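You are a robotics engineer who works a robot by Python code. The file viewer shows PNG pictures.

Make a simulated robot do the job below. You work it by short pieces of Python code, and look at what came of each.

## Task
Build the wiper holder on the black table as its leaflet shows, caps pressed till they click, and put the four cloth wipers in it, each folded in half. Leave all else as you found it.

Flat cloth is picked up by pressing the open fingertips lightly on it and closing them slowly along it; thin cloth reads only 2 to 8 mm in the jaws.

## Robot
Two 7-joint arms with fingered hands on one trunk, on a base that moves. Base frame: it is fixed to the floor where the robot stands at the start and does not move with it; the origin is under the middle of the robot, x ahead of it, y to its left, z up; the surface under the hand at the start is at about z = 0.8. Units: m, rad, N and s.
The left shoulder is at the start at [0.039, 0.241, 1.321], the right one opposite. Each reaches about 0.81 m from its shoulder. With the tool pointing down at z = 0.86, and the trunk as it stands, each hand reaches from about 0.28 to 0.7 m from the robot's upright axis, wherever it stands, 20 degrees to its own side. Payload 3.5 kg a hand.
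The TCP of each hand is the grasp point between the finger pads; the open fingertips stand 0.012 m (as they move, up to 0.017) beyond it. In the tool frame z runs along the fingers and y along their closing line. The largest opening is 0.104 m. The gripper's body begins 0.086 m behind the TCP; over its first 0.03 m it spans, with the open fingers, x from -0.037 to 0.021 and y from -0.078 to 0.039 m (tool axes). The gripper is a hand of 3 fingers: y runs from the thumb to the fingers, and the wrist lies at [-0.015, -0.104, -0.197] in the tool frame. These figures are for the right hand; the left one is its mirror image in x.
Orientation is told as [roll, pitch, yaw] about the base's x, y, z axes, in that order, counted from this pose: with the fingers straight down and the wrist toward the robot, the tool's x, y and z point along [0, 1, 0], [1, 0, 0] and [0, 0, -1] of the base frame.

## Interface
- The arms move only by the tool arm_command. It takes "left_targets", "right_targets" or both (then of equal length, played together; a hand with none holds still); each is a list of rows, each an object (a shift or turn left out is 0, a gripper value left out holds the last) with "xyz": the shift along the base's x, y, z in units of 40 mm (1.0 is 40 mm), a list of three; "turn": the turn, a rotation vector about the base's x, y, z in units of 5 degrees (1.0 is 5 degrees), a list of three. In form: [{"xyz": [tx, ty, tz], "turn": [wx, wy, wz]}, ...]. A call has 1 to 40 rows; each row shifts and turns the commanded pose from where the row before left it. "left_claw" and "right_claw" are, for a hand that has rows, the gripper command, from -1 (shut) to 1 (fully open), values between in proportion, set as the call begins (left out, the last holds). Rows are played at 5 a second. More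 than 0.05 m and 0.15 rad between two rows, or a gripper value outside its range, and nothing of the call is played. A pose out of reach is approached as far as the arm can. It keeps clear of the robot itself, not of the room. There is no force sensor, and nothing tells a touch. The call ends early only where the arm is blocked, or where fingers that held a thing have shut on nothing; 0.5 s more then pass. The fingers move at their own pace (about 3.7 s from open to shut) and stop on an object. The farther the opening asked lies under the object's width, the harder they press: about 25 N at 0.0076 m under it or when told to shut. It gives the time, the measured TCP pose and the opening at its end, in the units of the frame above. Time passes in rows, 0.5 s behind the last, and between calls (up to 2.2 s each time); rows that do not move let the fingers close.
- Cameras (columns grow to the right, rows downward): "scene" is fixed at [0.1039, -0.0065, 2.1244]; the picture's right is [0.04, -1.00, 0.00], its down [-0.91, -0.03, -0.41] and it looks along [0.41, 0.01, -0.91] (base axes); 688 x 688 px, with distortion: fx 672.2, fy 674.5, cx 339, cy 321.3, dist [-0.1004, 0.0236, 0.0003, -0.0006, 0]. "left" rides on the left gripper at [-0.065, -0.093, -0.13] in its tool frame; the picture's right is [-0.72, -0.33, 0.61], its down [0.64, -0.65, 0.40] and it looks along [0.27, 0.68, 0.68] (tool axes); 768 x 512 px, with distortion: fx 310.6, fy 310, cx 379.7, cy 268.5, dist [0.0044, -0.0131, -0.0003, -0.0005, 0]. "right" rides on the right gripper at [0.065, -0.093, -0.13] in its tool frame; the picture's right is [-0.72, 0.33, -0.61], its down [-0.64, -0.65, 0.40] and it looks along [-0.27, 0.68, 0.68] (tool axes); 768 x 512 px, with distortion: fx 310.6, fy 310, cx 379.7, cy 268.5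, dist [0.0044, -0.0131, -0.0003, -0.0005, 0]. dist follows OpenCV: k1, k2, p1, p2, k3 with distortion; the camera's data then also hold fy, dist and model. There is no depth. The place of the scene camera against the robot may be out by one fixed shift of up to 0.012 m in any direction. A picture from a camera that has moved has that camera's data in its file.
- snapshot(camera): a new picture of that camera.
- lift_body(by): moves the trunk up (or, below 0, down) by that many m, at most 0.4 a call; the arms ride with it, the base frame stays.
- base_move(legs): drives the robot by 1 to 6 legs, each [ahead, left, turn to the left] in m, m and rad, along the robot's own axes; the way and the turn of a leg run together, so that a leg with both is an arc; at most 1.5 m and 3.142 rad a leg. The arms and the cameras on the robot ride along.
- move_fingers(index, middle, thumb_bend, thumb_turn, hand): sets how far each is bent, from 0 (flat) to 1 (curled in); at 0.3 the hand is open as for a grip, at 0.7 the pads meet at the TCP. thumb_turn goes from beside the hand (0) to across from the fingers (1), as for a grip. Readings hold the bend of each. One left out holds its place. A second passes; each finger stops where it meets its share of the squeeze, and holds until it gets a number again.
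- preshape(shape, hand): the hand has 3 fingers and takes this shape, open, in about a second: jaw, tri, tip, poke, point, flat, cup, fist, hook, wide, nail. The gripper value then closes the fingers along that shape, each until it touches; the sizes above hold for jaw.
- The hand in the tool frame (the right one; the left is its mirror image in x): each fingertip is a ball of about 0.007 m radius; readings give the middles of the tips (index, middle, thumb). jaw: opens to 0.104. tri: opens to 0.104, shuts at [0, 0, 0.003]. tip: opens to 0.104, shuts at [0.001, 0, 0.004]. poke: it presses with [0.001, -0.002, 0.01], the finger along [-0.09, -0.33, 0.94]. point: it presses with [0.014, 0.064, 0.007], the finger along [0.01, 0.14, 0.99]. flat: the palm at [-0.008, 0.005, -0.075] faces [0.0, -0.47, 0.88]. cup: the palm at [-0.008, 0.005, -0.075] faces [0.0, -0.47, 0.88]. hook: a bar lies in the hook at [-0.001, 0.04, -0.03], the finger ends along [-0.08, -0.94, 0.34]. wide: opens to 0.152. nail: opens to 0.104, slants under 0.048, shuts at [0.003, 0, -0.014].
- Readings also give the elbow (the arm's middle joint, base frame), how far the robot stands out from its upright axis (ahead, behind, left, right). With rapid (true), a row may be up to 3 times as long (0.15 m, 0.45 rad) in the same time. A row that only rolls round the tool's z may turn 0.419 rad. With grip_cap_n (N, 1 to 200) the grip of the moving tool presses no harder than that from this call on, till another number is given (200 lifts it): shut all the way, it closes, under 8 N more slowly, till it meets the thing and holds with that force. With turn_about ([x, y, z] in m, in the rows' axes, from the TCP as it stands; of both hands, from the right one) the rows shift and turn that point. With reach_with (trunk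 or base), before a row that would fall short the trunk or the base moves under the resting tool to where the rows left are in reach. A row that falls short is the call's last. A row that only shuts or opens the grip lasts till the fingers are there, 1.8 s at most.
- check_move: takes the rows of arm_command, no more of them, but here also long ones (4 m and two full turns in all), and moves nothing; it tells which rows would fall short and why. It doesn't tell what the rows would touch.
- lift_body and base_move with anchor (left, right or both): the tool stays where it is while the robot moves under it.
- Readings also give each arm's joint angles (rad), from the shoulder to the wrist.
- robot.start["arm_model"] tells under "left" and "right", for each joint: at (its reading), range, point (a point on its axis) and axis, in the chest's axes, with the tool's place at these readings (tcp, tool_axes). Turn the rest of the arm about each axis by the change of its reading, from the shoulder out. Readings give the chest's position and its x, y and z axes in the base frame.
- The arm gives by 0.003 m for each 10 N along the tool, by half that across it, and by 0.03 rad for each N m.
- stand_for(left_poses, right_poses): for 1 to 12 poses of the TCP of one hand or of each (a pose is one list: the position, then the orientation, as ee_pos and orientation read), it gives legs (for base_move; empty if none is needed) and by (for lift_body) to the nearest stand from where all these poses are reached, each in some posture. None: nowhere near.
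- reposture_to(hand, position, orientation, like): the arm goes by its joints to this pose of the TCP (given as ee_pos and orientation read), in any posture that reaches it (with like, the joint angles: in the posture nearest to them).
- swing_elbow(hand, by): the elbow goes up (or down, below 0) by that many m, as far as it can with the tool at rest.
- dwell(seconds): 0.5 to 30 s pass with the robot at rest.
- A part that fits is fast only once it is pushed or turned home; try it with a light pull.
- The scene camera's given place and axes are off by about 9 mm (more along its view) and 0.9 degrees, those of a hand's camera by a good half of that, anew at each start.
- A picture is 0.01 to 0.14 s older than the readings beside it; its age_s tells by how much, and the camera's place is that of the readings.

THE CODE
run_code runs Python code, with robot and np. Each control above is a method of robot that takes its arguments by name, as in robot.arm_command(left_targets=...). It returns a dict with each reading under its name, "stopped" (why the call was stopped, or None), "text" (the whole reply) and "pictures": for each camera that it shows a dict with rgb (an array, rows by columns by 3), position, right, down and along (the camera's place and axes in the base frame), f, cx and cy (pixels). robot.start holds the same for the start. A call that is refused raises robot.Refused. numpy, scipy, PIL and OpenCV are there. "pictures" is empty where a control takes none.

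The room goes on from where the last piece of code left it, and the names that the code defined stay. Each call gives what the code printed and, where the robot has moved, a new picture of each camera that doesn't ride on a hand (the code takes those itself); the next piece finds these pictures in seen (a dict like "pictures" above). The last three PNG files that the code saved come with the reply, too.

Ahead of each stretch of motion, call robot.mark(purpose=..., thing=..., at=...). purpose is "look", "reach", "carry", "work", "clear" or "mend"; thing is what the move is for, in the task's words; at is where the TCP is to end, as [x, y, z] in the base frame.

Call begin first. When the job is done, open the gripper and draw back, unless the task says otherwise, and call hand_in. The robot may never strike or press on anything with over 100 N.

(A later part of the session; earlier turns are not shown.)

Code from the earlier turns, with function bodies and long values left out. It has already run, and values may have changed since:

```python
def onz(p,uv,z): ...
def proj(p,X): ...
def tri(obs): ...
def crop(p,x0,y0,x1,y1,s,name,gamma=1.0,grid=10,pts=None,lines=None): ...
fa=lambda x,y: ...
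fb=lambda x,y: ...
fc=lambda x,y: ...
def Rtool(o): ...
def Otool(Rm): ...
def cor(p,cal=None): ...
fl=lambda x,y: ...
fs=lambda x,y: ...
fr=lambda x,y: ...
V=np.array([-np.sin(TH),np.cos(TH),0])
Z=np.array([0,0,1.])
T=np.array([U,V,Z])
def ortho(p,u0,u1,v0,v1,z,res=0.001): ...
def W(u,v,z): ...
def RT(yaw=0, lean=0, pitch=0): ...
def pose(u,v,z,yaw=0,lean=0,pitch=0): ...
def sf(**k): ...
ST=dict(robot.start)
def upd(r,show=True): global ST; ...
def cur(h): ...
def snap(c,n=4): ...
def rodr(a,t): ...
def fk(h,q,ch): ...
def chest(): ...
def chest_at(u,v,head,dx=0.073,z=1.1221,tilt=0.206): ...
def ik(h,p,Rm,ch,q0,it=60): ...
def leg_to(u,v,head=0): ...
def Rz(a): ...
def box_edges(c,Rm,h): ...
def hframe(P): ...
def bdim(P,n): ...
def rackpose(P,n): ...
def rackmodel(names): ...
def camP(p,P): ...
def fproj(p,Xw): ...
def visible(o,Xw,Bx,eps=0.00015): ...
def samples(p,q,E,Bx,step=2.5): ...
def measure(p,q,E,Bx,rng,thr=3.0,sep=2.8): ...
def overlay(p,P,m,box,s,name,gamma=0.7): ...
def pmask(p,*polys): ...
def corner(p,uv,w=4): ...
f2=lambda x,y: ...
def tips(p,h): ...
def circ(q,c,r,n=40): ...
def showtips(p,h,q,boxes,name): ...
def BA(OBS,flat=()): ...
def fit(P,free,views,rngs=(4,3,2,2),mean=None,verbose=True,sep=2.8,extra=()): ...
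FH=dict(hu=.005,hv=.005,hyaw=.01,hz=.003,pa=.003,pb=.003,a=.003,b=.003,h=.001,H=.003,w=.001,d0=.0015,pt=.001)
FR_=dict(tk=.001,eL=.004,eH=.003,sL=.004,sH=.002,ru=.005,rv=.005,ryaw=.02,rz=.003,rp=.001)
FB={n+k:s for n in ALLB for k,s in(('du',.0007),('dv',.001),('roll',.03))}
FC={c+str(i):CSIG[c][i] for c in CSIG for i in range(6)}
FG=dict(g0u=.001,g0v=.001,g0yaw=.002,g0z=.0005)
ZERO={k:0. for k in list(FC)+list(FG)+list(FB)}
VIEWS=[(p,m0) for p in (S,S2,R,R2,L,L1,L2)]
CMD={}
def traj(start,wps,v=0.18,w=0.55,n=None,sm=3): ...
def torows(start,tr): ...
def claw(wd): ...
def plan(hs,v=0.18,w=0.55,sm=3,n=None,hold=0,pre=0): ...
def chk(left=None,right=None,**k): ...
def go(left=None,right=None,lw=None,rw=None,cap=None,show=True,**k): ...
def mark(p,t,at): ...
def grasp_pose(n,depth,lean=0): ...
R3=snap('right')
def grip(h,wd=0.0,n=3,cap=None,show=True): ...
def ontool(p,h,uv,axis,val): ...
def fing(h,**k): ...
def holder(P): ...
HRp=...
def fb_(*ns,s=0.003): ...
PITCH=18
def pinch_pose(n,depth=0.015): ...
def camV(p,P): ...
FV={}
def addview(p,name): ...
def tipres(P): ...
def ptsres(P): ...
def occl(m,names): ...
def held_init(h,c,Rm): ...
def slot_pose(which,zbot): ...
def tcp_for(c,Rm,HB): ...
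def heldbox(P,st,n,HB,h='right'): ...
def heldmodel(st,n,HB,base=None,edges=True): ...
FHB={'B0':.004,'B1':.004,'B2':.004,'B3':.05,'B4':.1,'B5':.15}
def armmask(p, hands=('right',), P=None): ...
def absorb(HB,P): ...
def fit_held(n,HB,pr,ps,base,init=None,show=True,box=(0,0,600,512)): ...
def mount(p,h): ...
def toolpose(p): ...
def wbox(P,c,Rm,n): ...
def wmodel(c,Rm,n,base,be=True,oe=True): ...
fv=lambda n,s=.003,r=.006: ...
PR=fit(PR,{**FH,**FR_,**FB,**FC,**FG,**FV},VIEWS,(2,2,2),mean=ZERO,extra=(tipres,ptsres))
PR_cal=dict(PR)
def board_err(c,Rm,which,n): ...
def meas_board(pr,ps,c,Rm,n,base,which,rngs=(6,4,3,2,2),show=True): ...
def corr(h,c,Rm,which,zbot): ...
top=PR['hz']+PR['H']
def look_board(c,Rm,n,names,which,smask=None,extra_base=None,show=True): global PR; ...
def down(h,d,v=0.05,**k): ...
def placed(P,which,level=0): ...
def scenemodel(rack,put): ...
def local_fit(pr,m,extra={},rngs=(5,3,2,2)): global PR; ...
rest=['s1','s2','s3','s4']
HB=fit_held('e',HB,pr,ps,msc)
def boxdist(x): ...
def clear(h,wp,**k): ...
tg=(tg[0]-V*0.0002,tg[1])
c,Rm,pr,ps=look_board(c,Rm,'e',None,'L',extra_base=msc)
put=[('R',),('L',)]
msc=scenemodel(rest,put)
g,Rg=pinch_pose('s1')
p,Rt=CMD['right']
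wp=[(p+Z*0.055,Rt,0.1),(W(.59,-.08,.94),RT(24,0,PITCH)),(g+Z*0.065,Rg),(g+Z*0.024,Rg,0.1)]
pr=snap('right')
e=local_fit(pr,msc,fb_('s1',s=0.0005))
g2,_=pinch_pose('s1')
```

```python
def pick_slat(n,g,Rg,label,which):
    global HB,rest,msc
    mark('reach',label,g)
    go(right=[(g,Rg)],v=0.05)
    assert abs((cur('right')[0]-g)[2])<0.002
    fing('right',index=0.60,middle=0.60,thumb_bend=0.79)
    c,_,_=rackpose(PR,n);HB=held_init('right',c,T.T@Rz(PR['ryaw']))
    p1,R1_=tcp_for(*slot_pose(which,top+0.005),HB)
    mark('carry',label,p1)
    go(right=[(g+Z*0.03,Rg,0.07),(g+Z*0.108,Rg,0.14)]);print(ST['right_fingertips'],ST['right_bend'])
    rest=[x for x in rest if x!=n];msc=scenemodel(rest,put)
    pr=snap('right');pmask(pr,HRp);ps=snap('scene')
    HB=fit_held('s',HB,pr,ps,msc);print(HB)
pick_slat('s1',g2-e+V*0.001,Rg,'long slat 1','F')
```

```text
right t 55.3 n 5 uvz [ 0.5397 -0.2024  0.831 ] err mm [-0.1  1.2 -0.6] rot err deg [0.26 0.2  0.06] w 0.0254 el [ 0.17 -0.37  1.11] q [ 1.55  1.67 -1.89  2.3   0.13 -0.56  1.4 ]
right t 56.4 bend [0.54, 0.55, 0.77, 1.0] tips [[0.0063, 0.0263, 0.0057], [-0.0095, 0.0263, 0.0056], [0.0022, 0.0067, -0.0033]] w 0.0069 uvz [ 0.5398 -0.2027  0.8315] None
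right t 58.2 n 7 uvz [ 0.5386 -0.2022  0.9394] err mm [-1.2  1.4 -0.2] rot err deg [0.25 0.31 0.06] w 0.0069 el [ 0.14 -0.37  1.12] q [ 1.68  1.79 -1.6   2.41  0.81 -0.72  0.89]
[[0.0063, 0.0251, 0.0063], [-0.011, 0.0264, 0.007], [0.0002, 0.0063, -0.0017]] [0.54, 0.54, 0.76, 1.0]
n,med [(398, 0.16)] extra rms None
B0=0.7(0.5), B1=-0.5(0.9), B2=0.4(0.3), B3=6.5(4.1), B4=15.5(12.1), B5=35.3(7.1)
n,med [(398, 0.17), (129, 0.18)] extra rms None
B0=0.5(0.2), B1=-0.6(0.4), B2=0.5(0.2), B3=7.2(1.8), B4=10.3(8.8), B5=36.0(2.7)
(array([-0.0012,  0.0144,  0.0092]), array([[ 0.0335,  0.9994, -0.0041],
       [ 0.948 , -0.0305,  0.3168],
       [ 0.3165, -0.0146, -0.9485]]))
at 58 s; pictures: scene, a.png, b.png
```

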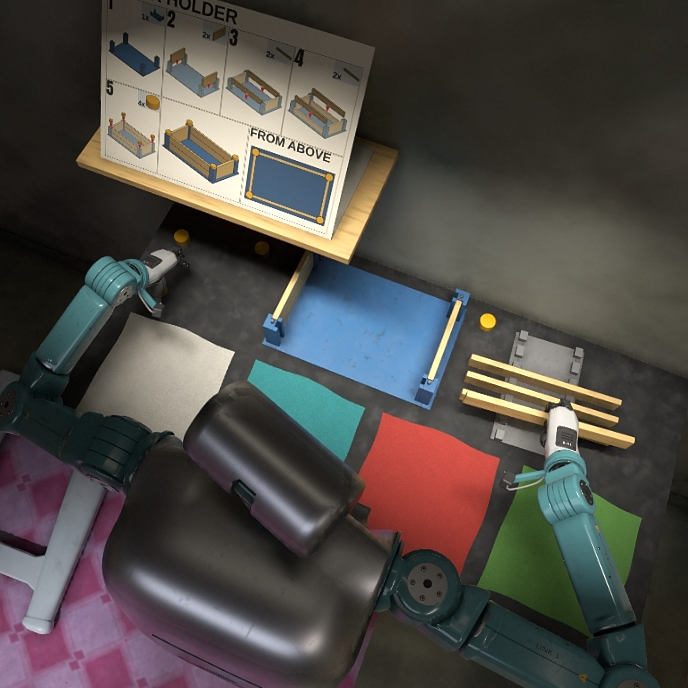

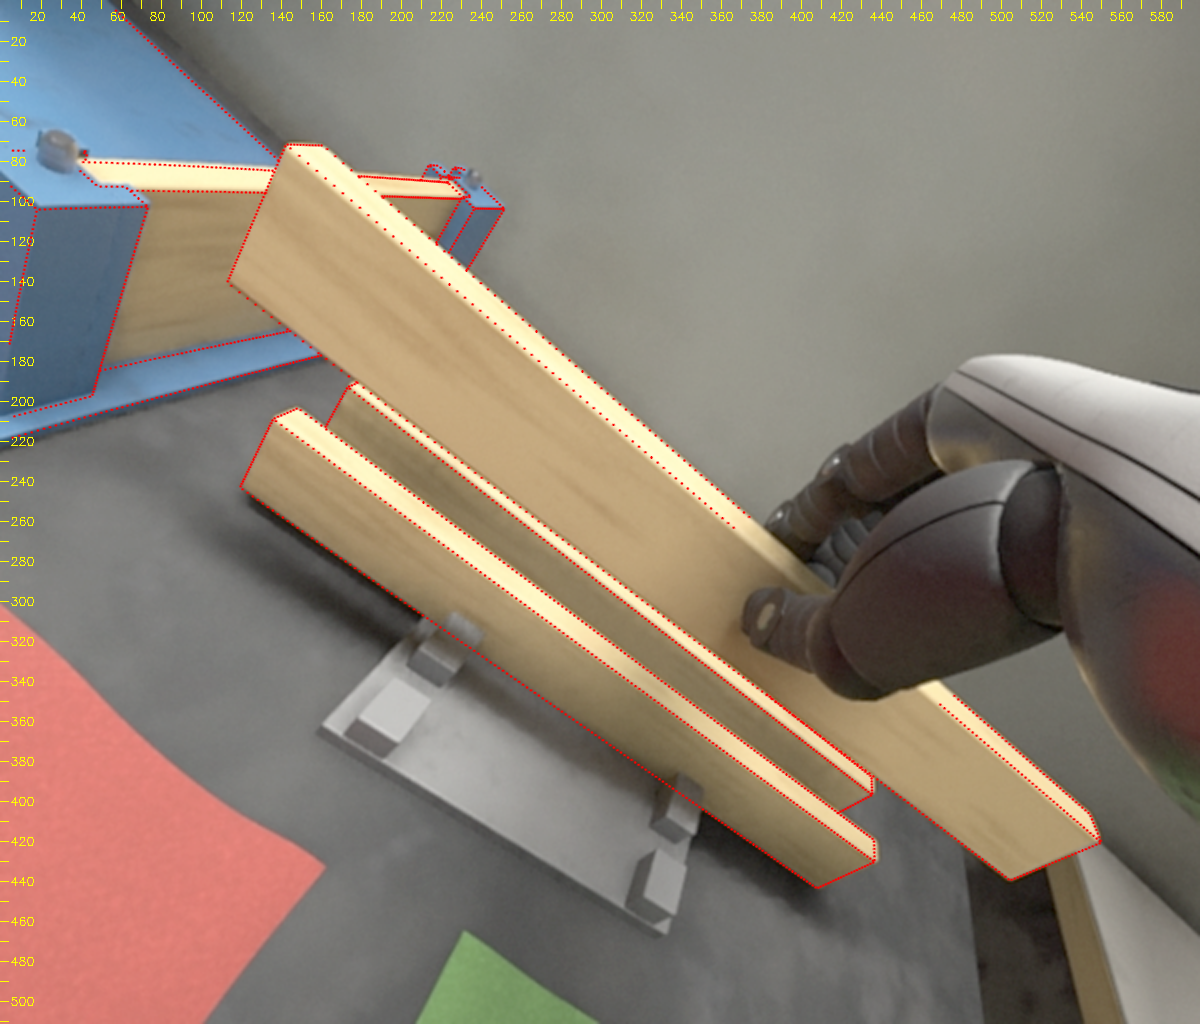

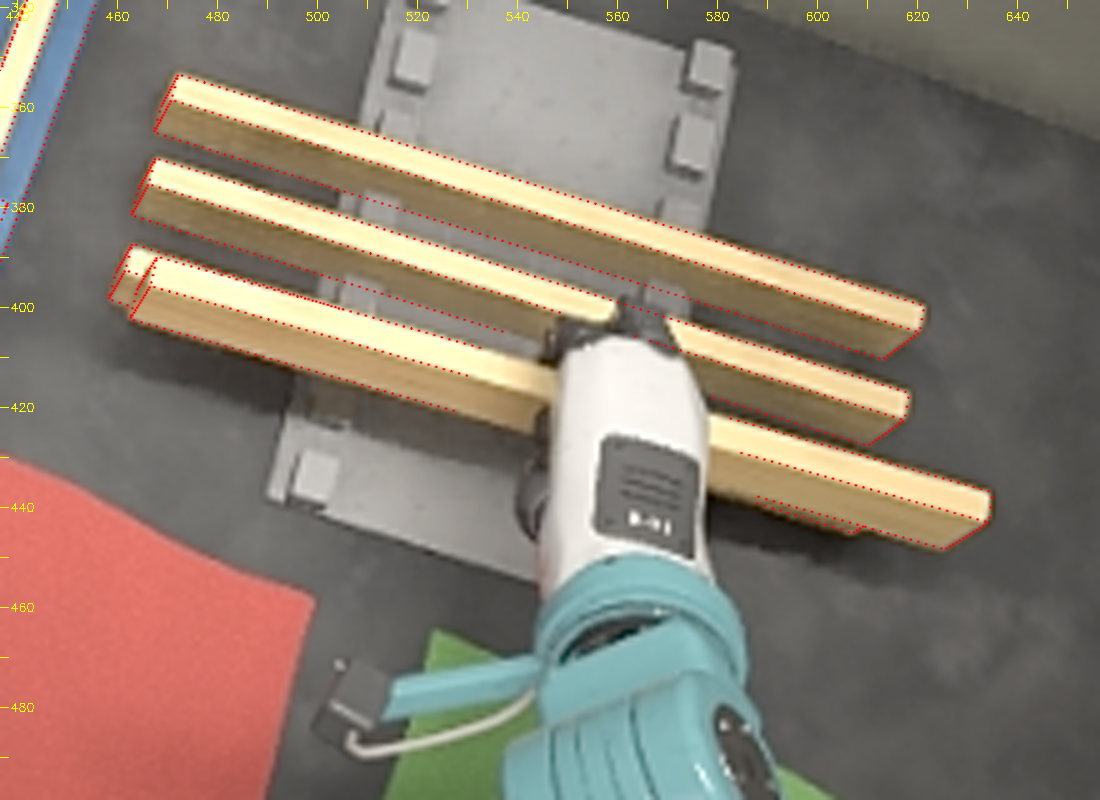

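```python
def carry_slat(which,label,dry=False):
    global c,Rm,pr,ps
    p1,R1_=tcp_for(*slot_pose(which,top+0.005),HB)
    wp=[(p1+Z*0.020,R1_),(p1,R1_,0.05)]
    clear('right',wp,v=0.16);chk(right=wp+[(p1-Z*0.087,R1_)],v=0.16)
    if dry:return
    mark('carry',label,p1)
    go(right=wp,v=0.16);print(ST['right_fingertips'])
    c,Rm,_=heldbox(PR,ST,'s',HB)
    c,Rm,pr,ps=look_board(c,Rm,'s',None,which,extra_base=msc)
carry_slat('F','long slat 1',True)
```

```text
right shelf clearance 0.037 at 14 wall 0.027 ik 0.0001 wrist end [0.5767 0.1826 1.07  ] q [ 1.67  0.13 -1.61  1.45  0.51 -1.36  1.49]
21 rows; ['every row is in reach']
at 58 s; pictures: scene
```

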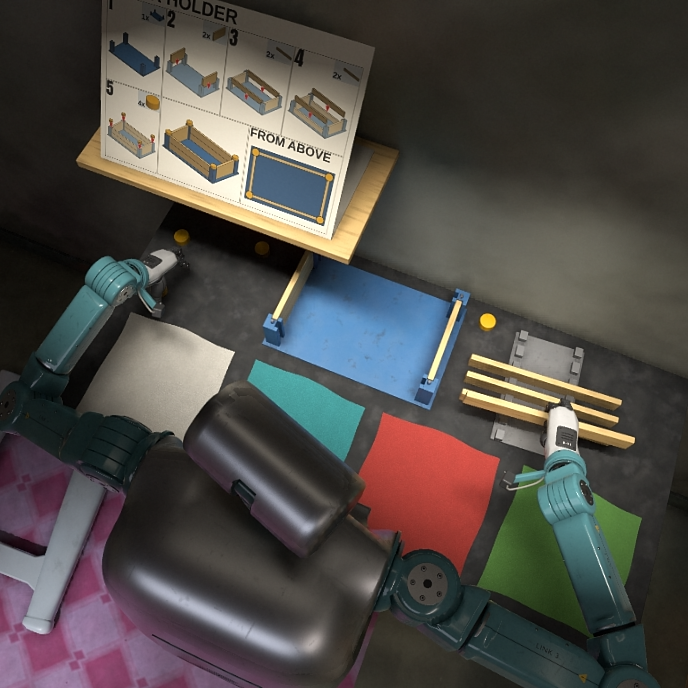

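```python
carry_slat('F','long slat 1')
```

```text
right shelf clearance 0.037 at 14 wall 0.027 ik 0.0001 wrist end [0.5767 0.1826 1.07  ] q [ 1.67  0.13 -1.61  1.45  0.51 -1.36  1.49]
21 rows; ['every row is in reach']
right t 62.1 n 18 uvz [0.7382 0.1931 0.9151] err mm [-0.4  1.3 -0.8] rot err deg [ 0.12 -0.21  0.05] w 0.0069 el [ 0.48 -0.08  1.08] q [ 1.64  0.13 -1.56  1.46  0.48 -1.38  1.46]
[[0.0063, 0.0251, 0.0063], [-0.011, 0.0264, 0.007], [-0.0008, 0.0059, -0.0024]]
n,med [(594, 0.21)] extra rms None
V17x0=-0.2(0.5), V17x1=0.3(0.5), V17x2=-0.5(0.3), V17x3=-0.4(1.4), V17x4=-0.8(1.8), V17x5=2.6(1.5)
bottom ends [across, along, above top] mm [array([-4.73,  1.16,  5.  ]), array([5.37, 1.33, 3.14])] rot deg (about across, along, z) [ 0.38 -2.45  1.85]
n,med [(376, 0.42), (74, 0.07)] extra rms None
B0=0.5(0.4), B1=0.9(0.6), B2=-0.7(0.3), B3=-0.8(3.1), B4=-13.7(10.0), B5=22.3(4.9)
bottom ends [across, along, above top] mm [array([-3.19,  2.18,  3.78]), array([4.08, 2.26, 3.43])] rot deg (about across, along, z) [ 0.07 -1.    1.33]
at 62 s; pictures: scene, a.png, b.png
```

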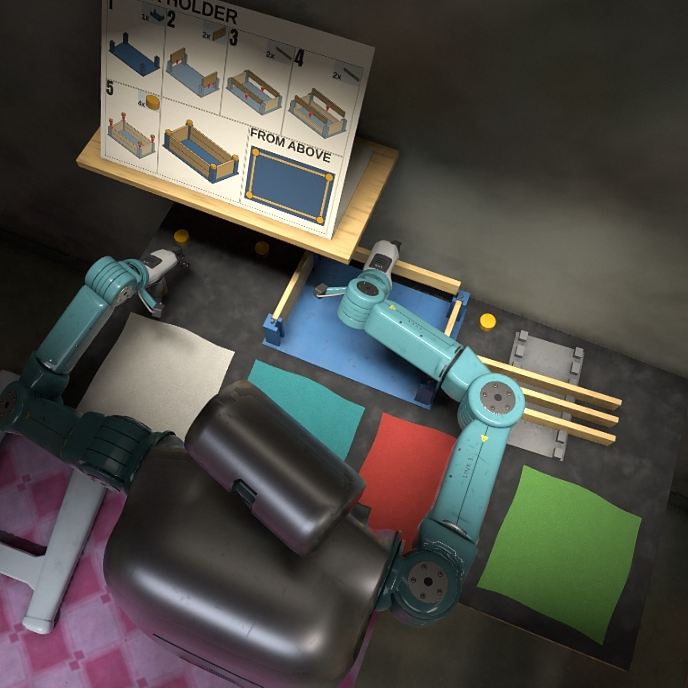

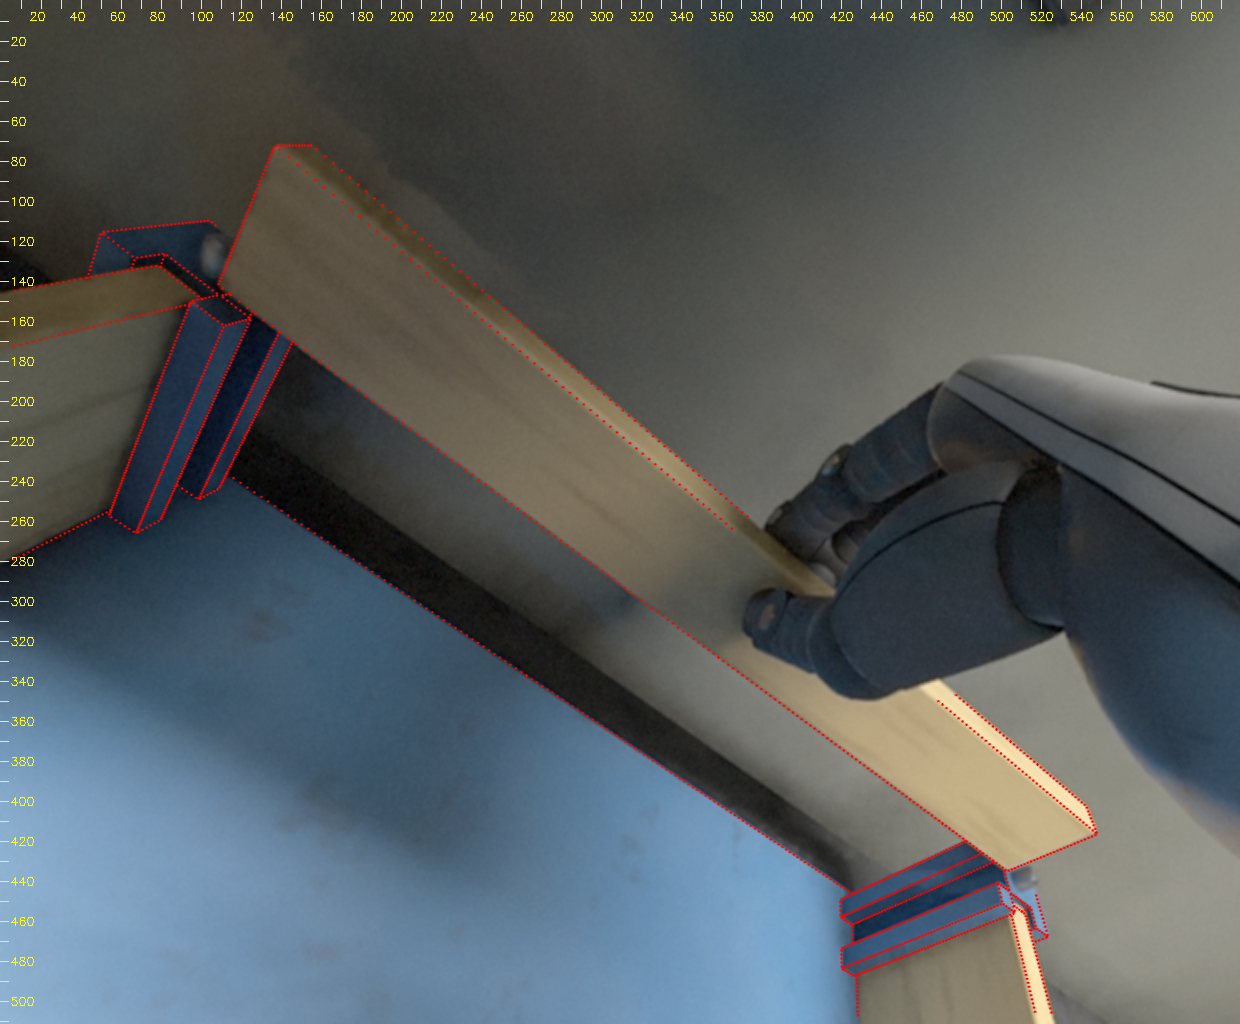

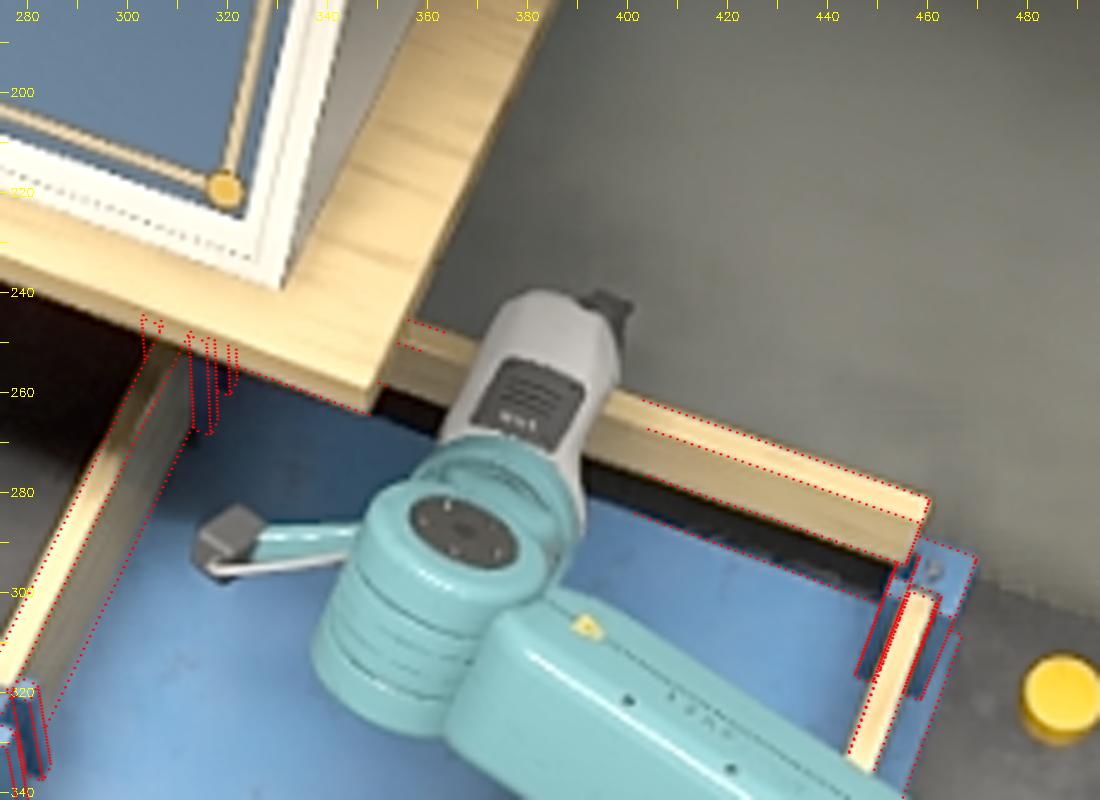

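```python
_box_edges=box_edges
CAMO=[None];PR['rr']=0.0015;RR=[0.0015]
def box_edges(c,Rm,h):
    if CAMO[0] is None: return _box_edges(c,Rm,h)
    r=RR[0];o=Rm.T@(CAMO[0]-c);E=[]
    for k in range(3):
        i,j=(k+1)%3,(k+2)%3
        for si in(-1,1):
            for sj in(-1,1):
                a=np.zeros(3);a[i]=si*(h[i]-r);a[j]=sj*(h[j]-r);d=o-a
                vi=si*d[i]>r;vj=sj*d[j]>r;n=np.zeros(3)
                if vi!=vj:
                    n[i],n[j]=-d[j],d[i];n/=np.linalg.norm(n)
                    if n[i]*si+n[j]*sj<0:n=-n
                else: n[i],n[j]=si*.7071,sj*.7071
                a=a+r*n;b=a.copy();a[k]=-(h[k]-r);b[k]=h[k]-r;E.append([c+Rm@a,c+Rm@b])
    return E
def pv(p,m):
    o=camV(p,PR)['position']
    def f(P):
        CAMO[0]=o;RR[0]=P['rr'];E,Bx=m(P);CAMO[0]=None
        return E,[(c,Rm,h-0.45*P['rr']) if abs(h[0]-P['tk']/2)<1e-9 else (c,Rm,h) for c,Rm,h in Bx]
    return f
_fit=fit
def fit(P,free,views,*a,**k): return _fit(P,free,[(p,pv(p,m)) for p,m in views],*a,**k)
_overlay=overlay
def overlay(p,P,m,*a,**k): return _overlay(p,P,pv(p,m),*a,**k)
PRk=dict(PR);P={**PR,**{k:PR_cal[k] for k in FB}}
P.update(tk=.0122,eL=.183,sL=.3135,sH=.0398,eH=.080,rz=PR['rz']-0.0005)
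P=fit(P,{**FH,**FR_,**FB,**FC,**FG,**FV,'rr':.001},VIEWS,(2,2,2),mean=ZERO,extra=(tipres,ptsres))
crop(pr,90,50,230,190,7,'a.png',0.5);crop(R3,0,200,140,330,7,'b.png',0.9)
```

```text
n,med [(752, 0.09), (741, 0.09), (1342, 0.12), (1283, 0.13), (224, 0.24), (43, 0.1), (170, 0.26), (1517, 0.14), (1077, 0.14), (736, 0.16)] extra rms 0.527586544240704
hu=654.9(0.6), hv=190.0(0.5), hyaw=1.5(1.5), hz=805.6(0.8), pa=122.1(0.2), pb=187.6(0.3), a=100.3(0.2), b=165.4(0.3), h=14.9(0.0), H=81.9(0.2), w=6.8(0.1), d0=7.0(0.1), zt=799.7(0.9), tk=11.8(0.1), eL=182.2(0.5), eH=79.4(0.5), sL=312.8(0.6), sH=38.9(0.3), ru=555.9(0.7), rv=-201.9(0.7), ryaw=71.0(1.6), rz=807.4(0.8), rp=38.1(0.2), s1du=0.0(0.5), s1dv=-0.2(0.4), s1roll=-1.3(3.4), s2du=0.1(0.4), s2dv=-0.1(0.4), s2roll=-6.6(2.1), s3du=-0.1(0.3), s3dv=-0.1(0.4), s3roll=-5.9(2.8), s4du=0.0(0.4), s4dv=-0.1(0.4), s4roll=-11.9(3.2), e1du=-0.1(0.5), e1dv=0.2(0.4), e1roll=-10.4(4.3), e2du=0.1(0.6), e2dv=0.3(0.4), e2roll=-14.4(10.1), scene0=-5.7(3.2), scene1=5.1(2.9), scene2=9.5(1.8), scene3=-5.4(2.1), scene4=1.4(2.3), scene5=-20.8(1.4), left0=-3.5(0.8), left1=0.8(0.7), left2=-3.8(1.0), left3=-5.4(1.9), left4=13.2(2.5), left5=-6.2(1.8), right0=-1.9(0.6), right1=6.1(0.5), right2=-6.5(0.6), right3=-0.5(1.4), right4=0.4(1.3), right5=2.5(1.3), g0u=0.1(0.6), g0v=-0.4(0.6), g0yaw=0.3(1.1), g0z=0.2(0.4), R0x0=0.0(0.5), R0x1=-0.0(0.5), R0x2=0.2(0.4), R0x3=0.2(1.2), R0x4=0.5(1.3), R0x5=-0.2(1.3), R2x0=-0.2(0.4), R2x1=0.0(0.5), R2x2=0.1(0.4), R2x3=-0.4(1.2), R2x4=-0.4(1.2), R2x5=-0.6(1.0), R3x0=-0.6(0.4), R3x1=0.4(0.4), R3x2=0.0(0.3), R3x3=0.8(1.2), R3x4=-0.6(1.2), R3x5=-0.2(1.0), R5x0=0.4(0.4), R5x1=0.1(0.4), R5x2=-0.7(0.4), R5x3=0.9(1.2), R5x4=1.2(1.3), R5x5=-0.1(1.1), L0x0=-0.0(0.5), L0x1=-0.2(0.5), L0x2=0.2(0.5), L0x3=-0.9(1.5), L0x4=0.9(1.5),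 L0x5=-0.2(1.3), L1x0=0.0(0.5), L1x1=0.1(0.5), L1x2=-0.1(0.5), L1x3=0.1(1.6), L1x4=0.1(1.7), L1x5=0.1(1.4), L2x0=-0.1(0.5), L2x1=0.0(0.5), L2x2=0.3(0.5), L2x3=-0.5(1.7), L2x4=-0.2(1.7), L2x5=-0.1(1.5), R10x0=0.5(0.5), R10x1=-0.4(0.6), R10x2=-0.1(0.3), R10x3=-0.9(1.3), R10x4=-1.1(1.3), R10x5=-0.3(1.0), rr=0.5(0.2)
at 62 s; pictures: a.png, b.png
```

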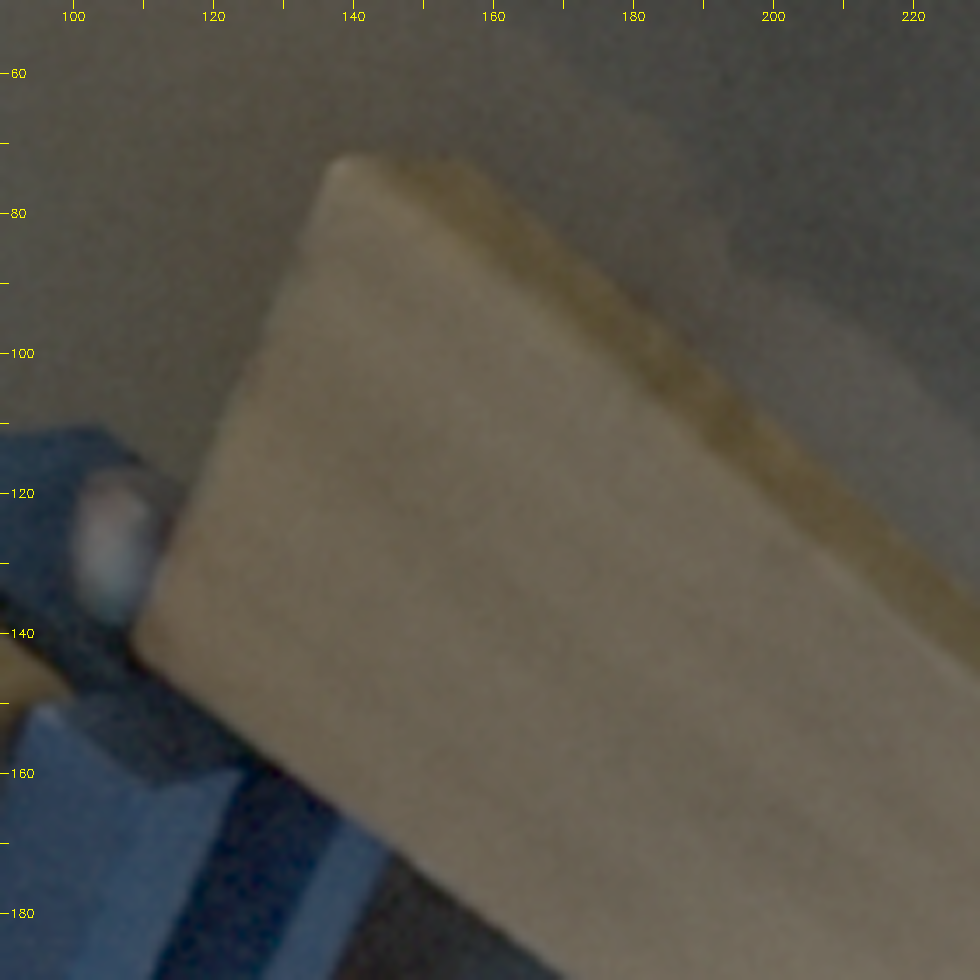

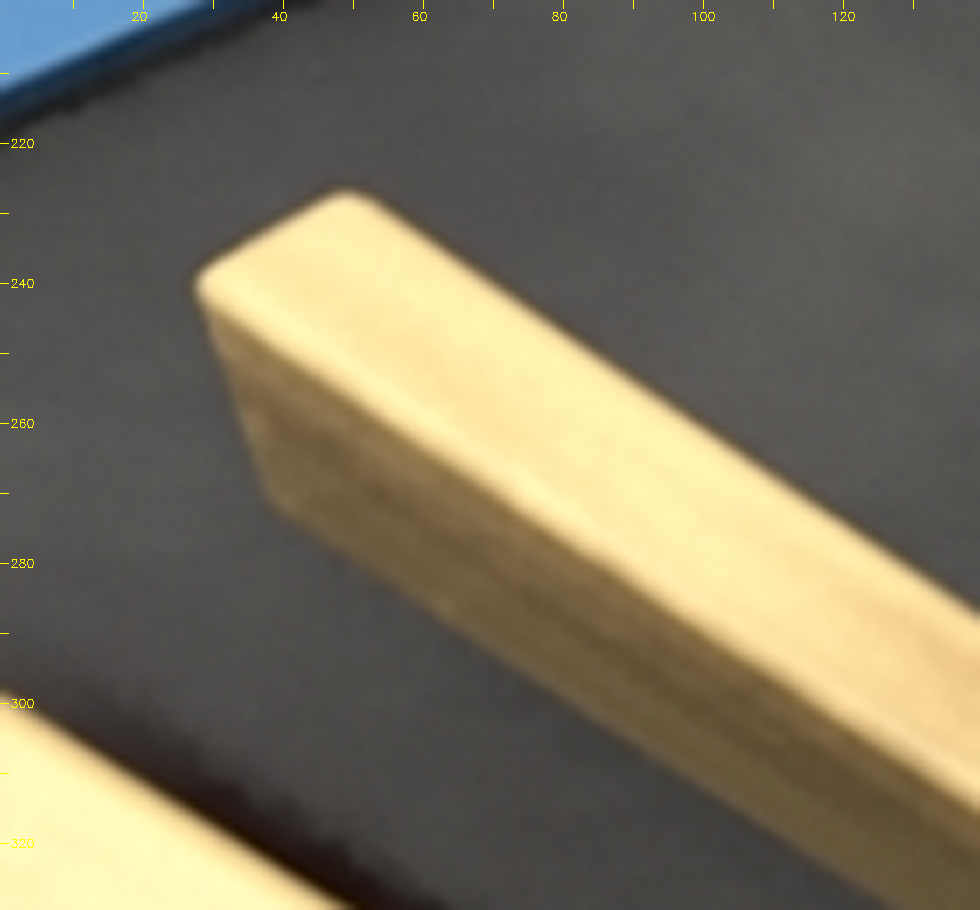

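```python
for k in ('tk','eL','eH','sL','sH','rr','rz'): PR[k]=P[k]
def sil_edges(c,Rm,h):
    E=box_edges(c,Rm,h)
    if CAMO[0] is None:return E
    o=Rm.T@(CAMO[0]-c);out=[];n=0
    for k in range(3):
        i,j=(k+1)%3,(k+2)%3
        for si in(-1,1):
            for sj in(-1,1):
                if (si*o[i]>h[i])!=(sj*o[j]>h[j]): out.append(E[n])
                else: out.append([E[n][0]*0-5,E[n][1]*0-5.01])
                n+=1
    return out
def smodel(c,Rm,n,base):
    def m(P):
        E,Bx=base(P);b=wbox(P,c,Rm,n);return sil_edges(*b),Bx+[b]
    return m
def incam(q,c,Rm):
    Rq=np.array([q['right'],q['down'],q['along']]);return Rq@(c-q['position']),Rq@Rm
def outcam(q,cc,RRc):
    Rq=np.array([q['right'],q['down'],q['along']]);return q['position']+Rq.T@cc,Rq.T@RRc
def meas2(pr,ps,n,base,which,show=True):
    p0={k:v for k,v in pr.items() if k!='id'}
    c,Rm,_=heldbox(PR,pr['st'],n,HB);c,Rm=outcam(camV(pr,PR),*incam(camV(p0,PR),c,Rm))
    z0={k:0 for k in FHB};ms=smodel(c,Rm,n,base);ma=wmodel(c,Rm,n,base,oe=False)
    P=fit(PR,{**FHB,'B0':.001,'B1':.001,'B2':.001,'B4':.03},[(pr,ms)],(10,6,4,3,2),mean=z0,verbose=False)
    TI={'B0':.0006,'B1':.0005,'B2':.0005,'B3':.02,'B4':.02,'B5':.15}
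    for nm,fr,vw in(('hand+prior',TI,[(pr,ms)]),('joint free',FHB,[(pr,ms),(ps,ma)]),('joint+prior',TI,[(pr,ms),(ps,ma)])):
        P2=fit(P,fr,vw,(2,2),mean=z0,verbose=nm=='joint+prior');print(nm,end=' ');c2,R2_,_=wbox(P2,c,Rm,n);board_err(c2,R2_,which,n)
    if show:
        mm=wmodel(c,Rm,n,base);overlay(pr,P2,mm,(0,0,620,512),2,'a.png',0.6)
        cx,cy=proj(camV(ps,P2),c2).astype(int);overlay(ps,P2,mm,(cx-110,cy-80,min(688,cx+110),cy+80),5,'b.png')
    return c2,R2_
c,Rm=meas2(pr,ps,'s',msc,'F',show=False)
```

```text
hand+prior bottom ends [across, along, above top] mm [array([-4.23,  1.77,  4.16]), array([4.09, 1.88, 3.45])] rot deg (about across, along, z) [ 0.13 -0.07  1.52]
joint free bottom ends [across, along, above top] mm [array([-3.01,  2.44,  3.45]), array([3.48, 2.51, 3.66])] rot deg (about across, along, z) [-0.04  0.04  1.19]
n,med [(297, 0.24), (73, 0.17)] extra rms None
B0=0.3(0.2), B1=0.0(0.4), B2=-0.1(0.2), B3=0.1(2.0), B4=1.6(9.1), B5=21.9(3.0)
joint+prior bottom ends [across, along, above top] mm [array([-4.02,  1.87,  4.08]), array([3.92, 1.97, 3.46])] rot deg (about across, along, z) [ 0.12 -0.17  1.45]
at 62 s; pictures: none, as the robot has not moved
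```

```python
def look2(c,Rm,n,which,show=True):
    global PR,pr,ps
    pr=snap('right',6);pmask(pr,HRp);ps=snap('scene',6);ps['mask']=armmask(ps)
    local_fit(pr,wmodel(c,Rm,n,msc,be=False))
    return meas2(pr,ps,n,msc,which,show)
tg,(c,Rm)=corr('right',c,Rm,'F',top+0.002)
r=go(right=[tg],n=3,sm=2);print(ST['right_fingertips'])
c,Rm=look2(c,Rm,'s','F')
```

```text
right t 63.2 n 3 uvz [0.738  0.1908 0.9132] err mm [-0.8  0.4 -1. ] rot err deg [ 0.09  0.08 -0.04] w 0.0069 el [ 0.48 -0.08  1.08] q [ 1.64  0.12 -1.56  1.45  0.48 -1.4   1.47]
[[0.0063, 0.0251, 0.0063], [-0.011, 0.0264, 0.007], [-0.0008, 0.0059, -0.0024]]
n,med [(597, 0.22)] extra rms None
V18x0=-0.1(0.5), V18x1=1.1(0.5), V18x2=-0.9(0.3), V18x3=-0.2(1.4), V18x4=-0.3(1.8), V18x5=3.3(1.5)
hand+prior bottom ends [across, along, above top] mm [array([-0.96, -0.05,  1.43]), array([-0.37, -0.05,  1.21])] rot deg (about across, along, z) [0.04 0.45 0.11]
joint free bottom ends [across, along, above top] mm [array([0.18, 0.53, 0.78]), array([-0.86,  0.53,  1.39])] rot deg (about across, along, z) [-0.11  0.46 -0.19]
n,med [(297, 0.21), (72, 0.18)] extra rms None
B0=0.4(0.2), B1=0.0(0.4), B2=-0.1(0.2), B3=0.9(2.0), B4=0.9(8.9), B5=23.6(3.0)
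joint+prior bottom ends [across, along, above top] mm [array([-0.75,  0.04,  1.35]), array([-0.48,  0.04,  1.21])] rot deg (about across, along, z) [0.03 0.28 0.05]
at 63 s; pictures: scene, a.png, b.png
```

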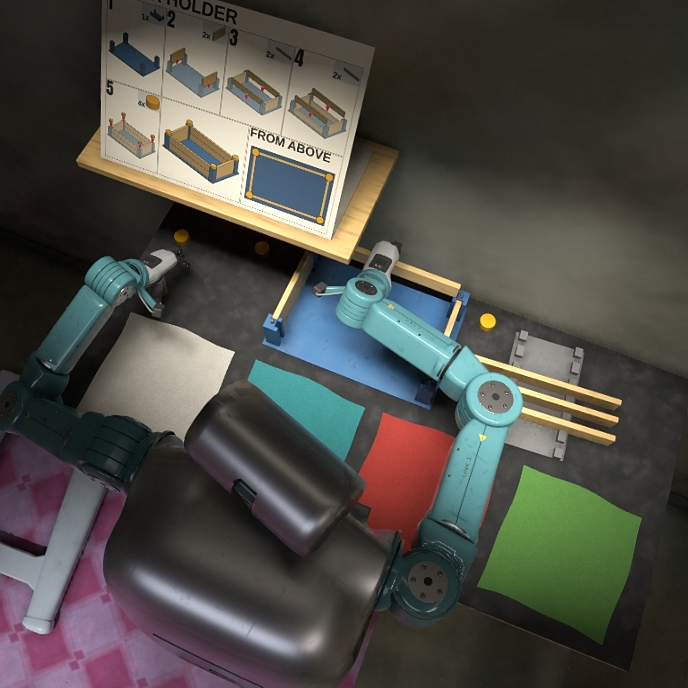

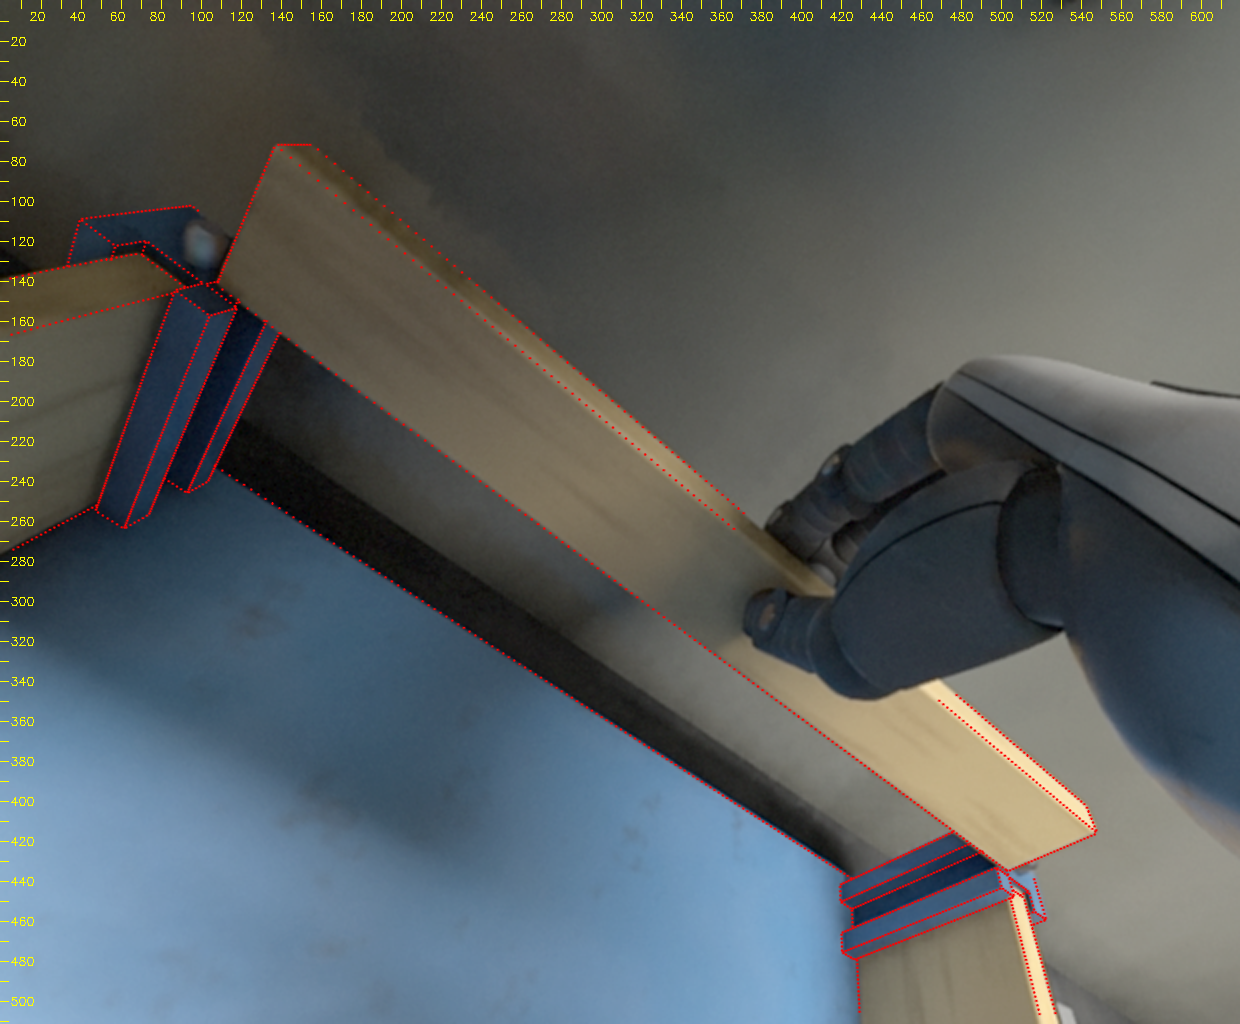

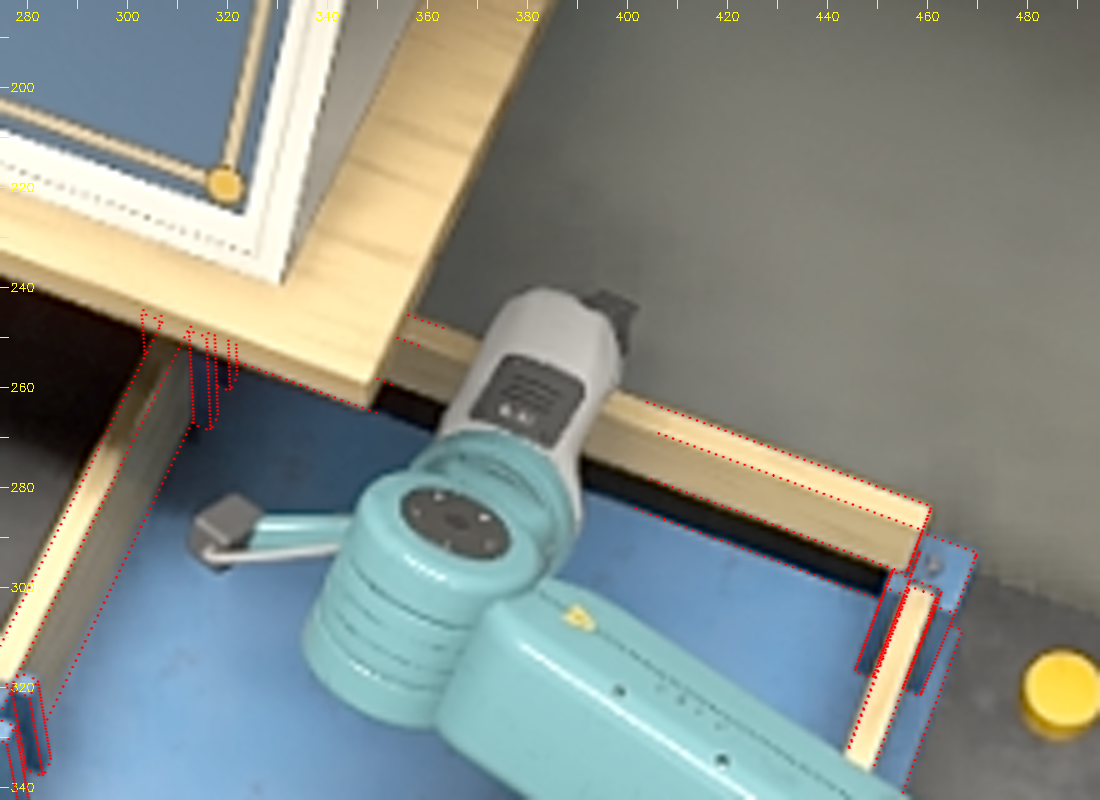

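```python
def enter(which,label,depth=0.005):
    global c,Rm
    tg,(c,Rm)=corr('right',c,Rm,which,top+0.0012)
    mark('carry',label,tg[0]-Z*0.08)
    go(right=[(tg[0],tg[1],0.005),(tg[0]-Z*(depth+.0012),tg[1],0.02)],sm=2);c=c-Z*(depth+.0012);print(ST['right_fingertips'])
    c,Rm=look2(c,Rm,'s',which)
enter('F','long slat 1')
```

```text
right t 64.3 n 4 uvz [0.7389 0.1911 0.9068] err mm [-0.3  0.6 -1. ] rot err deg [ 0.26 -0.05  0.07] w 0.0069 el [ 0.48 -0.08  1.07] q [ 1.63  0.12 -1.57  1.45  0.46 -1.39  1.48]
[[0.0063, 0.0251, 0.0063], [-0.011, 0.0264, 0.007], [-0.0008, 0.0059, -0.0024]]
n,med [(585, 0.19)] extra rms None
V19x0=-0.2(0.5), V19x1=0.7(0.5), V19x2=-0.5(0.3), V19x3=0.3(1.3), V19x4=-0.9(1.7), V19x5=2.8(1.5)
hand+prior bottom ends [across, along, above top] mm [array([-0.3 , -0.2 , -3.93]), array([ 1.52, -0.19, -5.19])] rot deg (about across, along, z) [ 0.23 -0.13  0.33]
joint free bottom ends [across, along, above top] mm [array([ 1.05,  0.5 , -4.67]), array([ 0.95,  0.5 , -4.98])] rot deg (about across, along, z) [ 0.05 -0.11 -0.02]
n,med [(291, 0.23), (73, 0.15)] extra rms None
B0=0.4(0.2), B1=0.0(0.4), B2=-0.1(0.2), B3=1.1(2.0), B4=-1.2(9.9), B5=26.9(3.0)
joint+prior bottom ends [across, along, above top] mm [array([-0.05, -0.08, -4.03]), array([ 1.38, -0.07, -5.18])] rot deg (about across, along, z) [ 0.21 -0.27  0.26]
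at 64 s; pictures: scene, a.png, b.png
```

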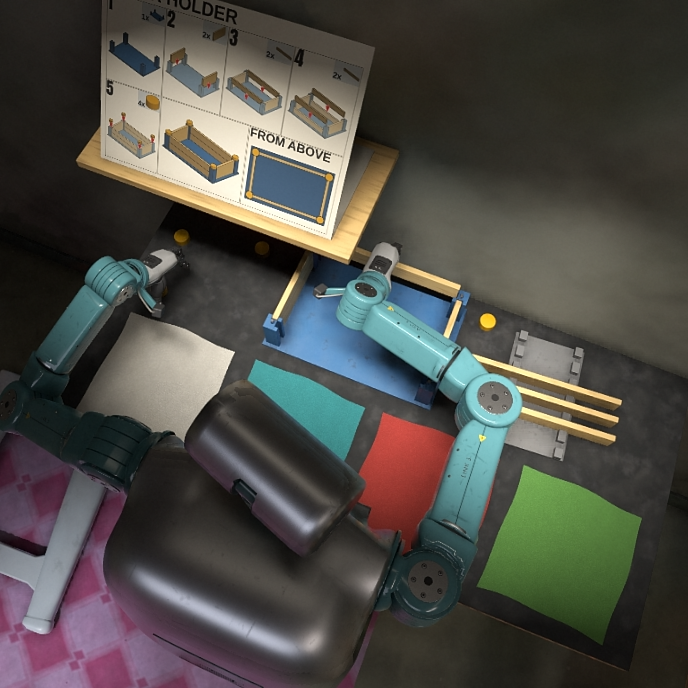

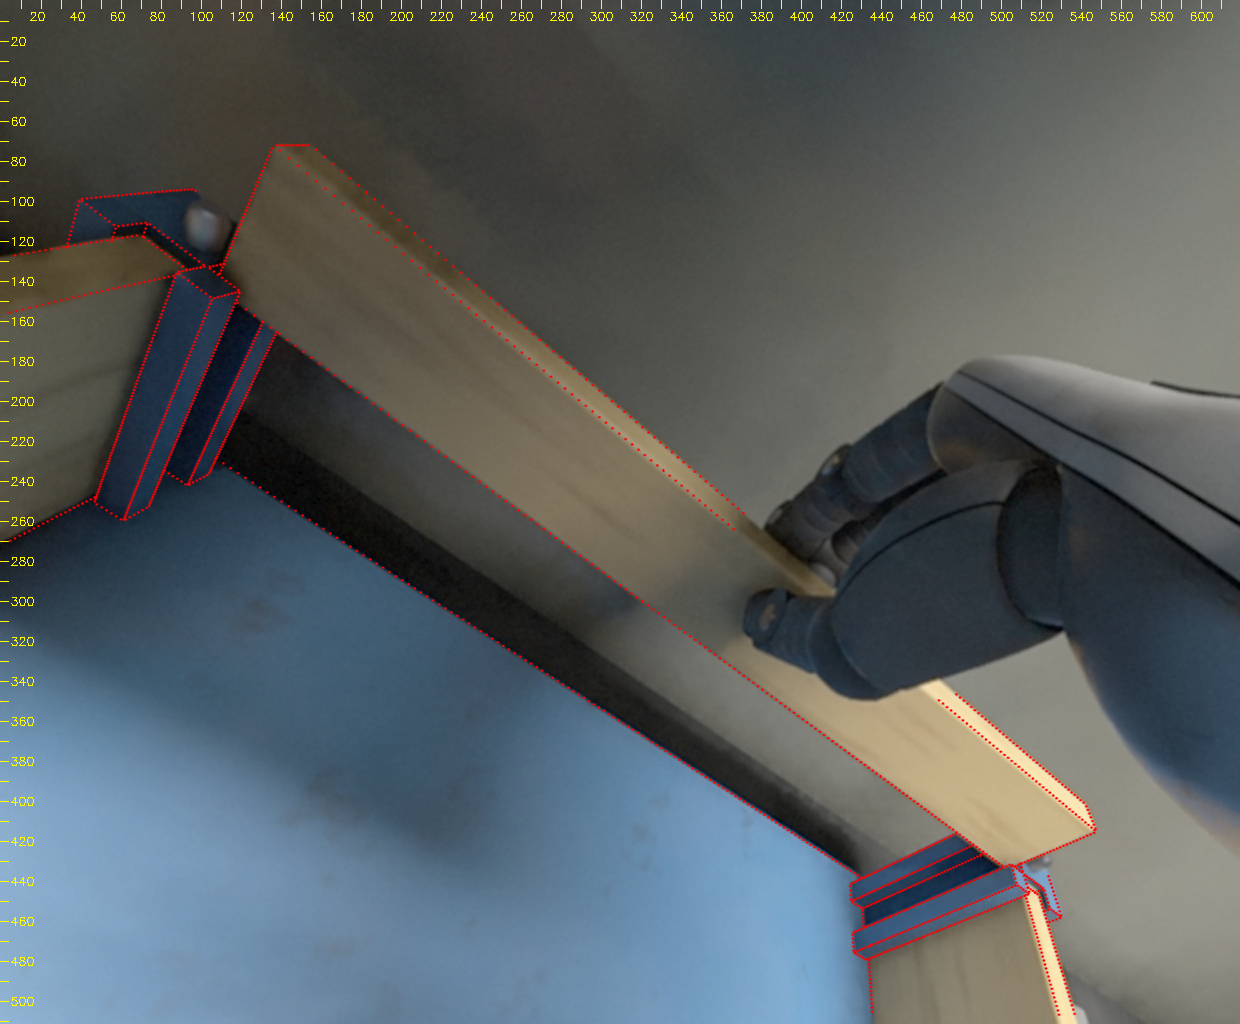

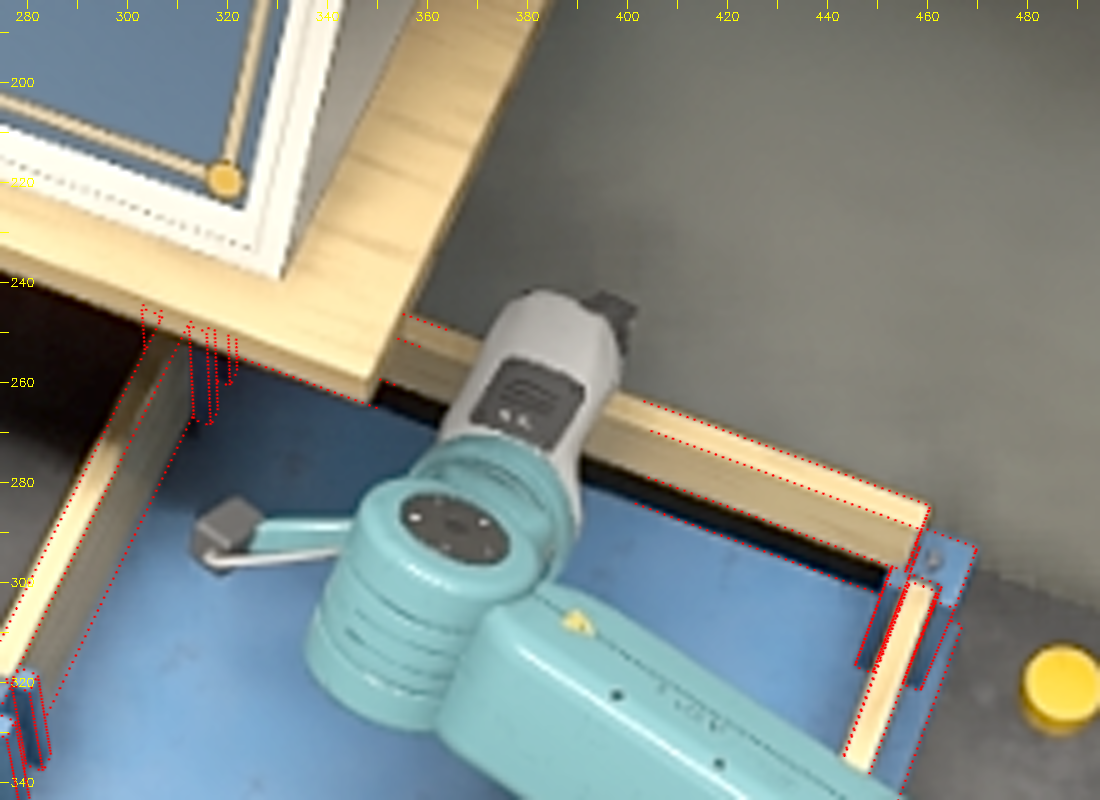

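```python
def seat(which,level,label):
    global put,msc,c,Rm
    zb=PR['hz']+0.0008+level*0.0395
    c0,R0=slot_pose(which,zb);d=c0-c;d[:2]*=0.7
    p,Rt=CMD['right'];go(right=[(p+d*[1,1,0.15],Rt),(p+d,Rt)],v=0.06);print(ST['right_fingertips'])
    e=(cur('right')[0]-CMD['right'][0])[2]
    put=put+[(which,level)];msc=scenemodel(rest,put)
    pr=snap('right');pmask(pr,HRp);local_fit(pr,msc);overlay(pr,PR,msc,(0,0,620,512),2,'b.png',0.6)
    return e
def placed(P,which,level=0):
    c,Rm=slot_pose(which,0);h=bdim(P,'e' if which in'RL' else 's');c=c.copy();c[2]=P['hz']+h[2]+0.0003+level*0.0395;return c,Rm,h
e=seat('F',0,'long slat 1');print(e)
```

```text
right t 66.4 n 9 uvz [0.7387 0.1912 0.8313] err mm [-0.2  0.7  0. ] rot err deg [ 0.26 -0.11  0.07] w 0.0069 el [ 0.47 -0.07  1.04] q [ 1.52  0.1  -1.66  1.36  0.35 -1.29  1.58]
[[0.0063, 0.0251, 0.0063], [-0.011, 0.0264, 0.007], [-0.0008, 0.0059, -0.0024]]
n,med [(669, 0.4)] extra rms None
V20x0=-0.0(0.5), V20x1=0.7(0.4), V20x2=-0.8(0.4), V20x3=-1.0(1.3), V20x4=3.4(2.0), V20x5=3.3(1.9)
2.4049350677124437e-05
at 66 s; pictures: scene, b.png
```

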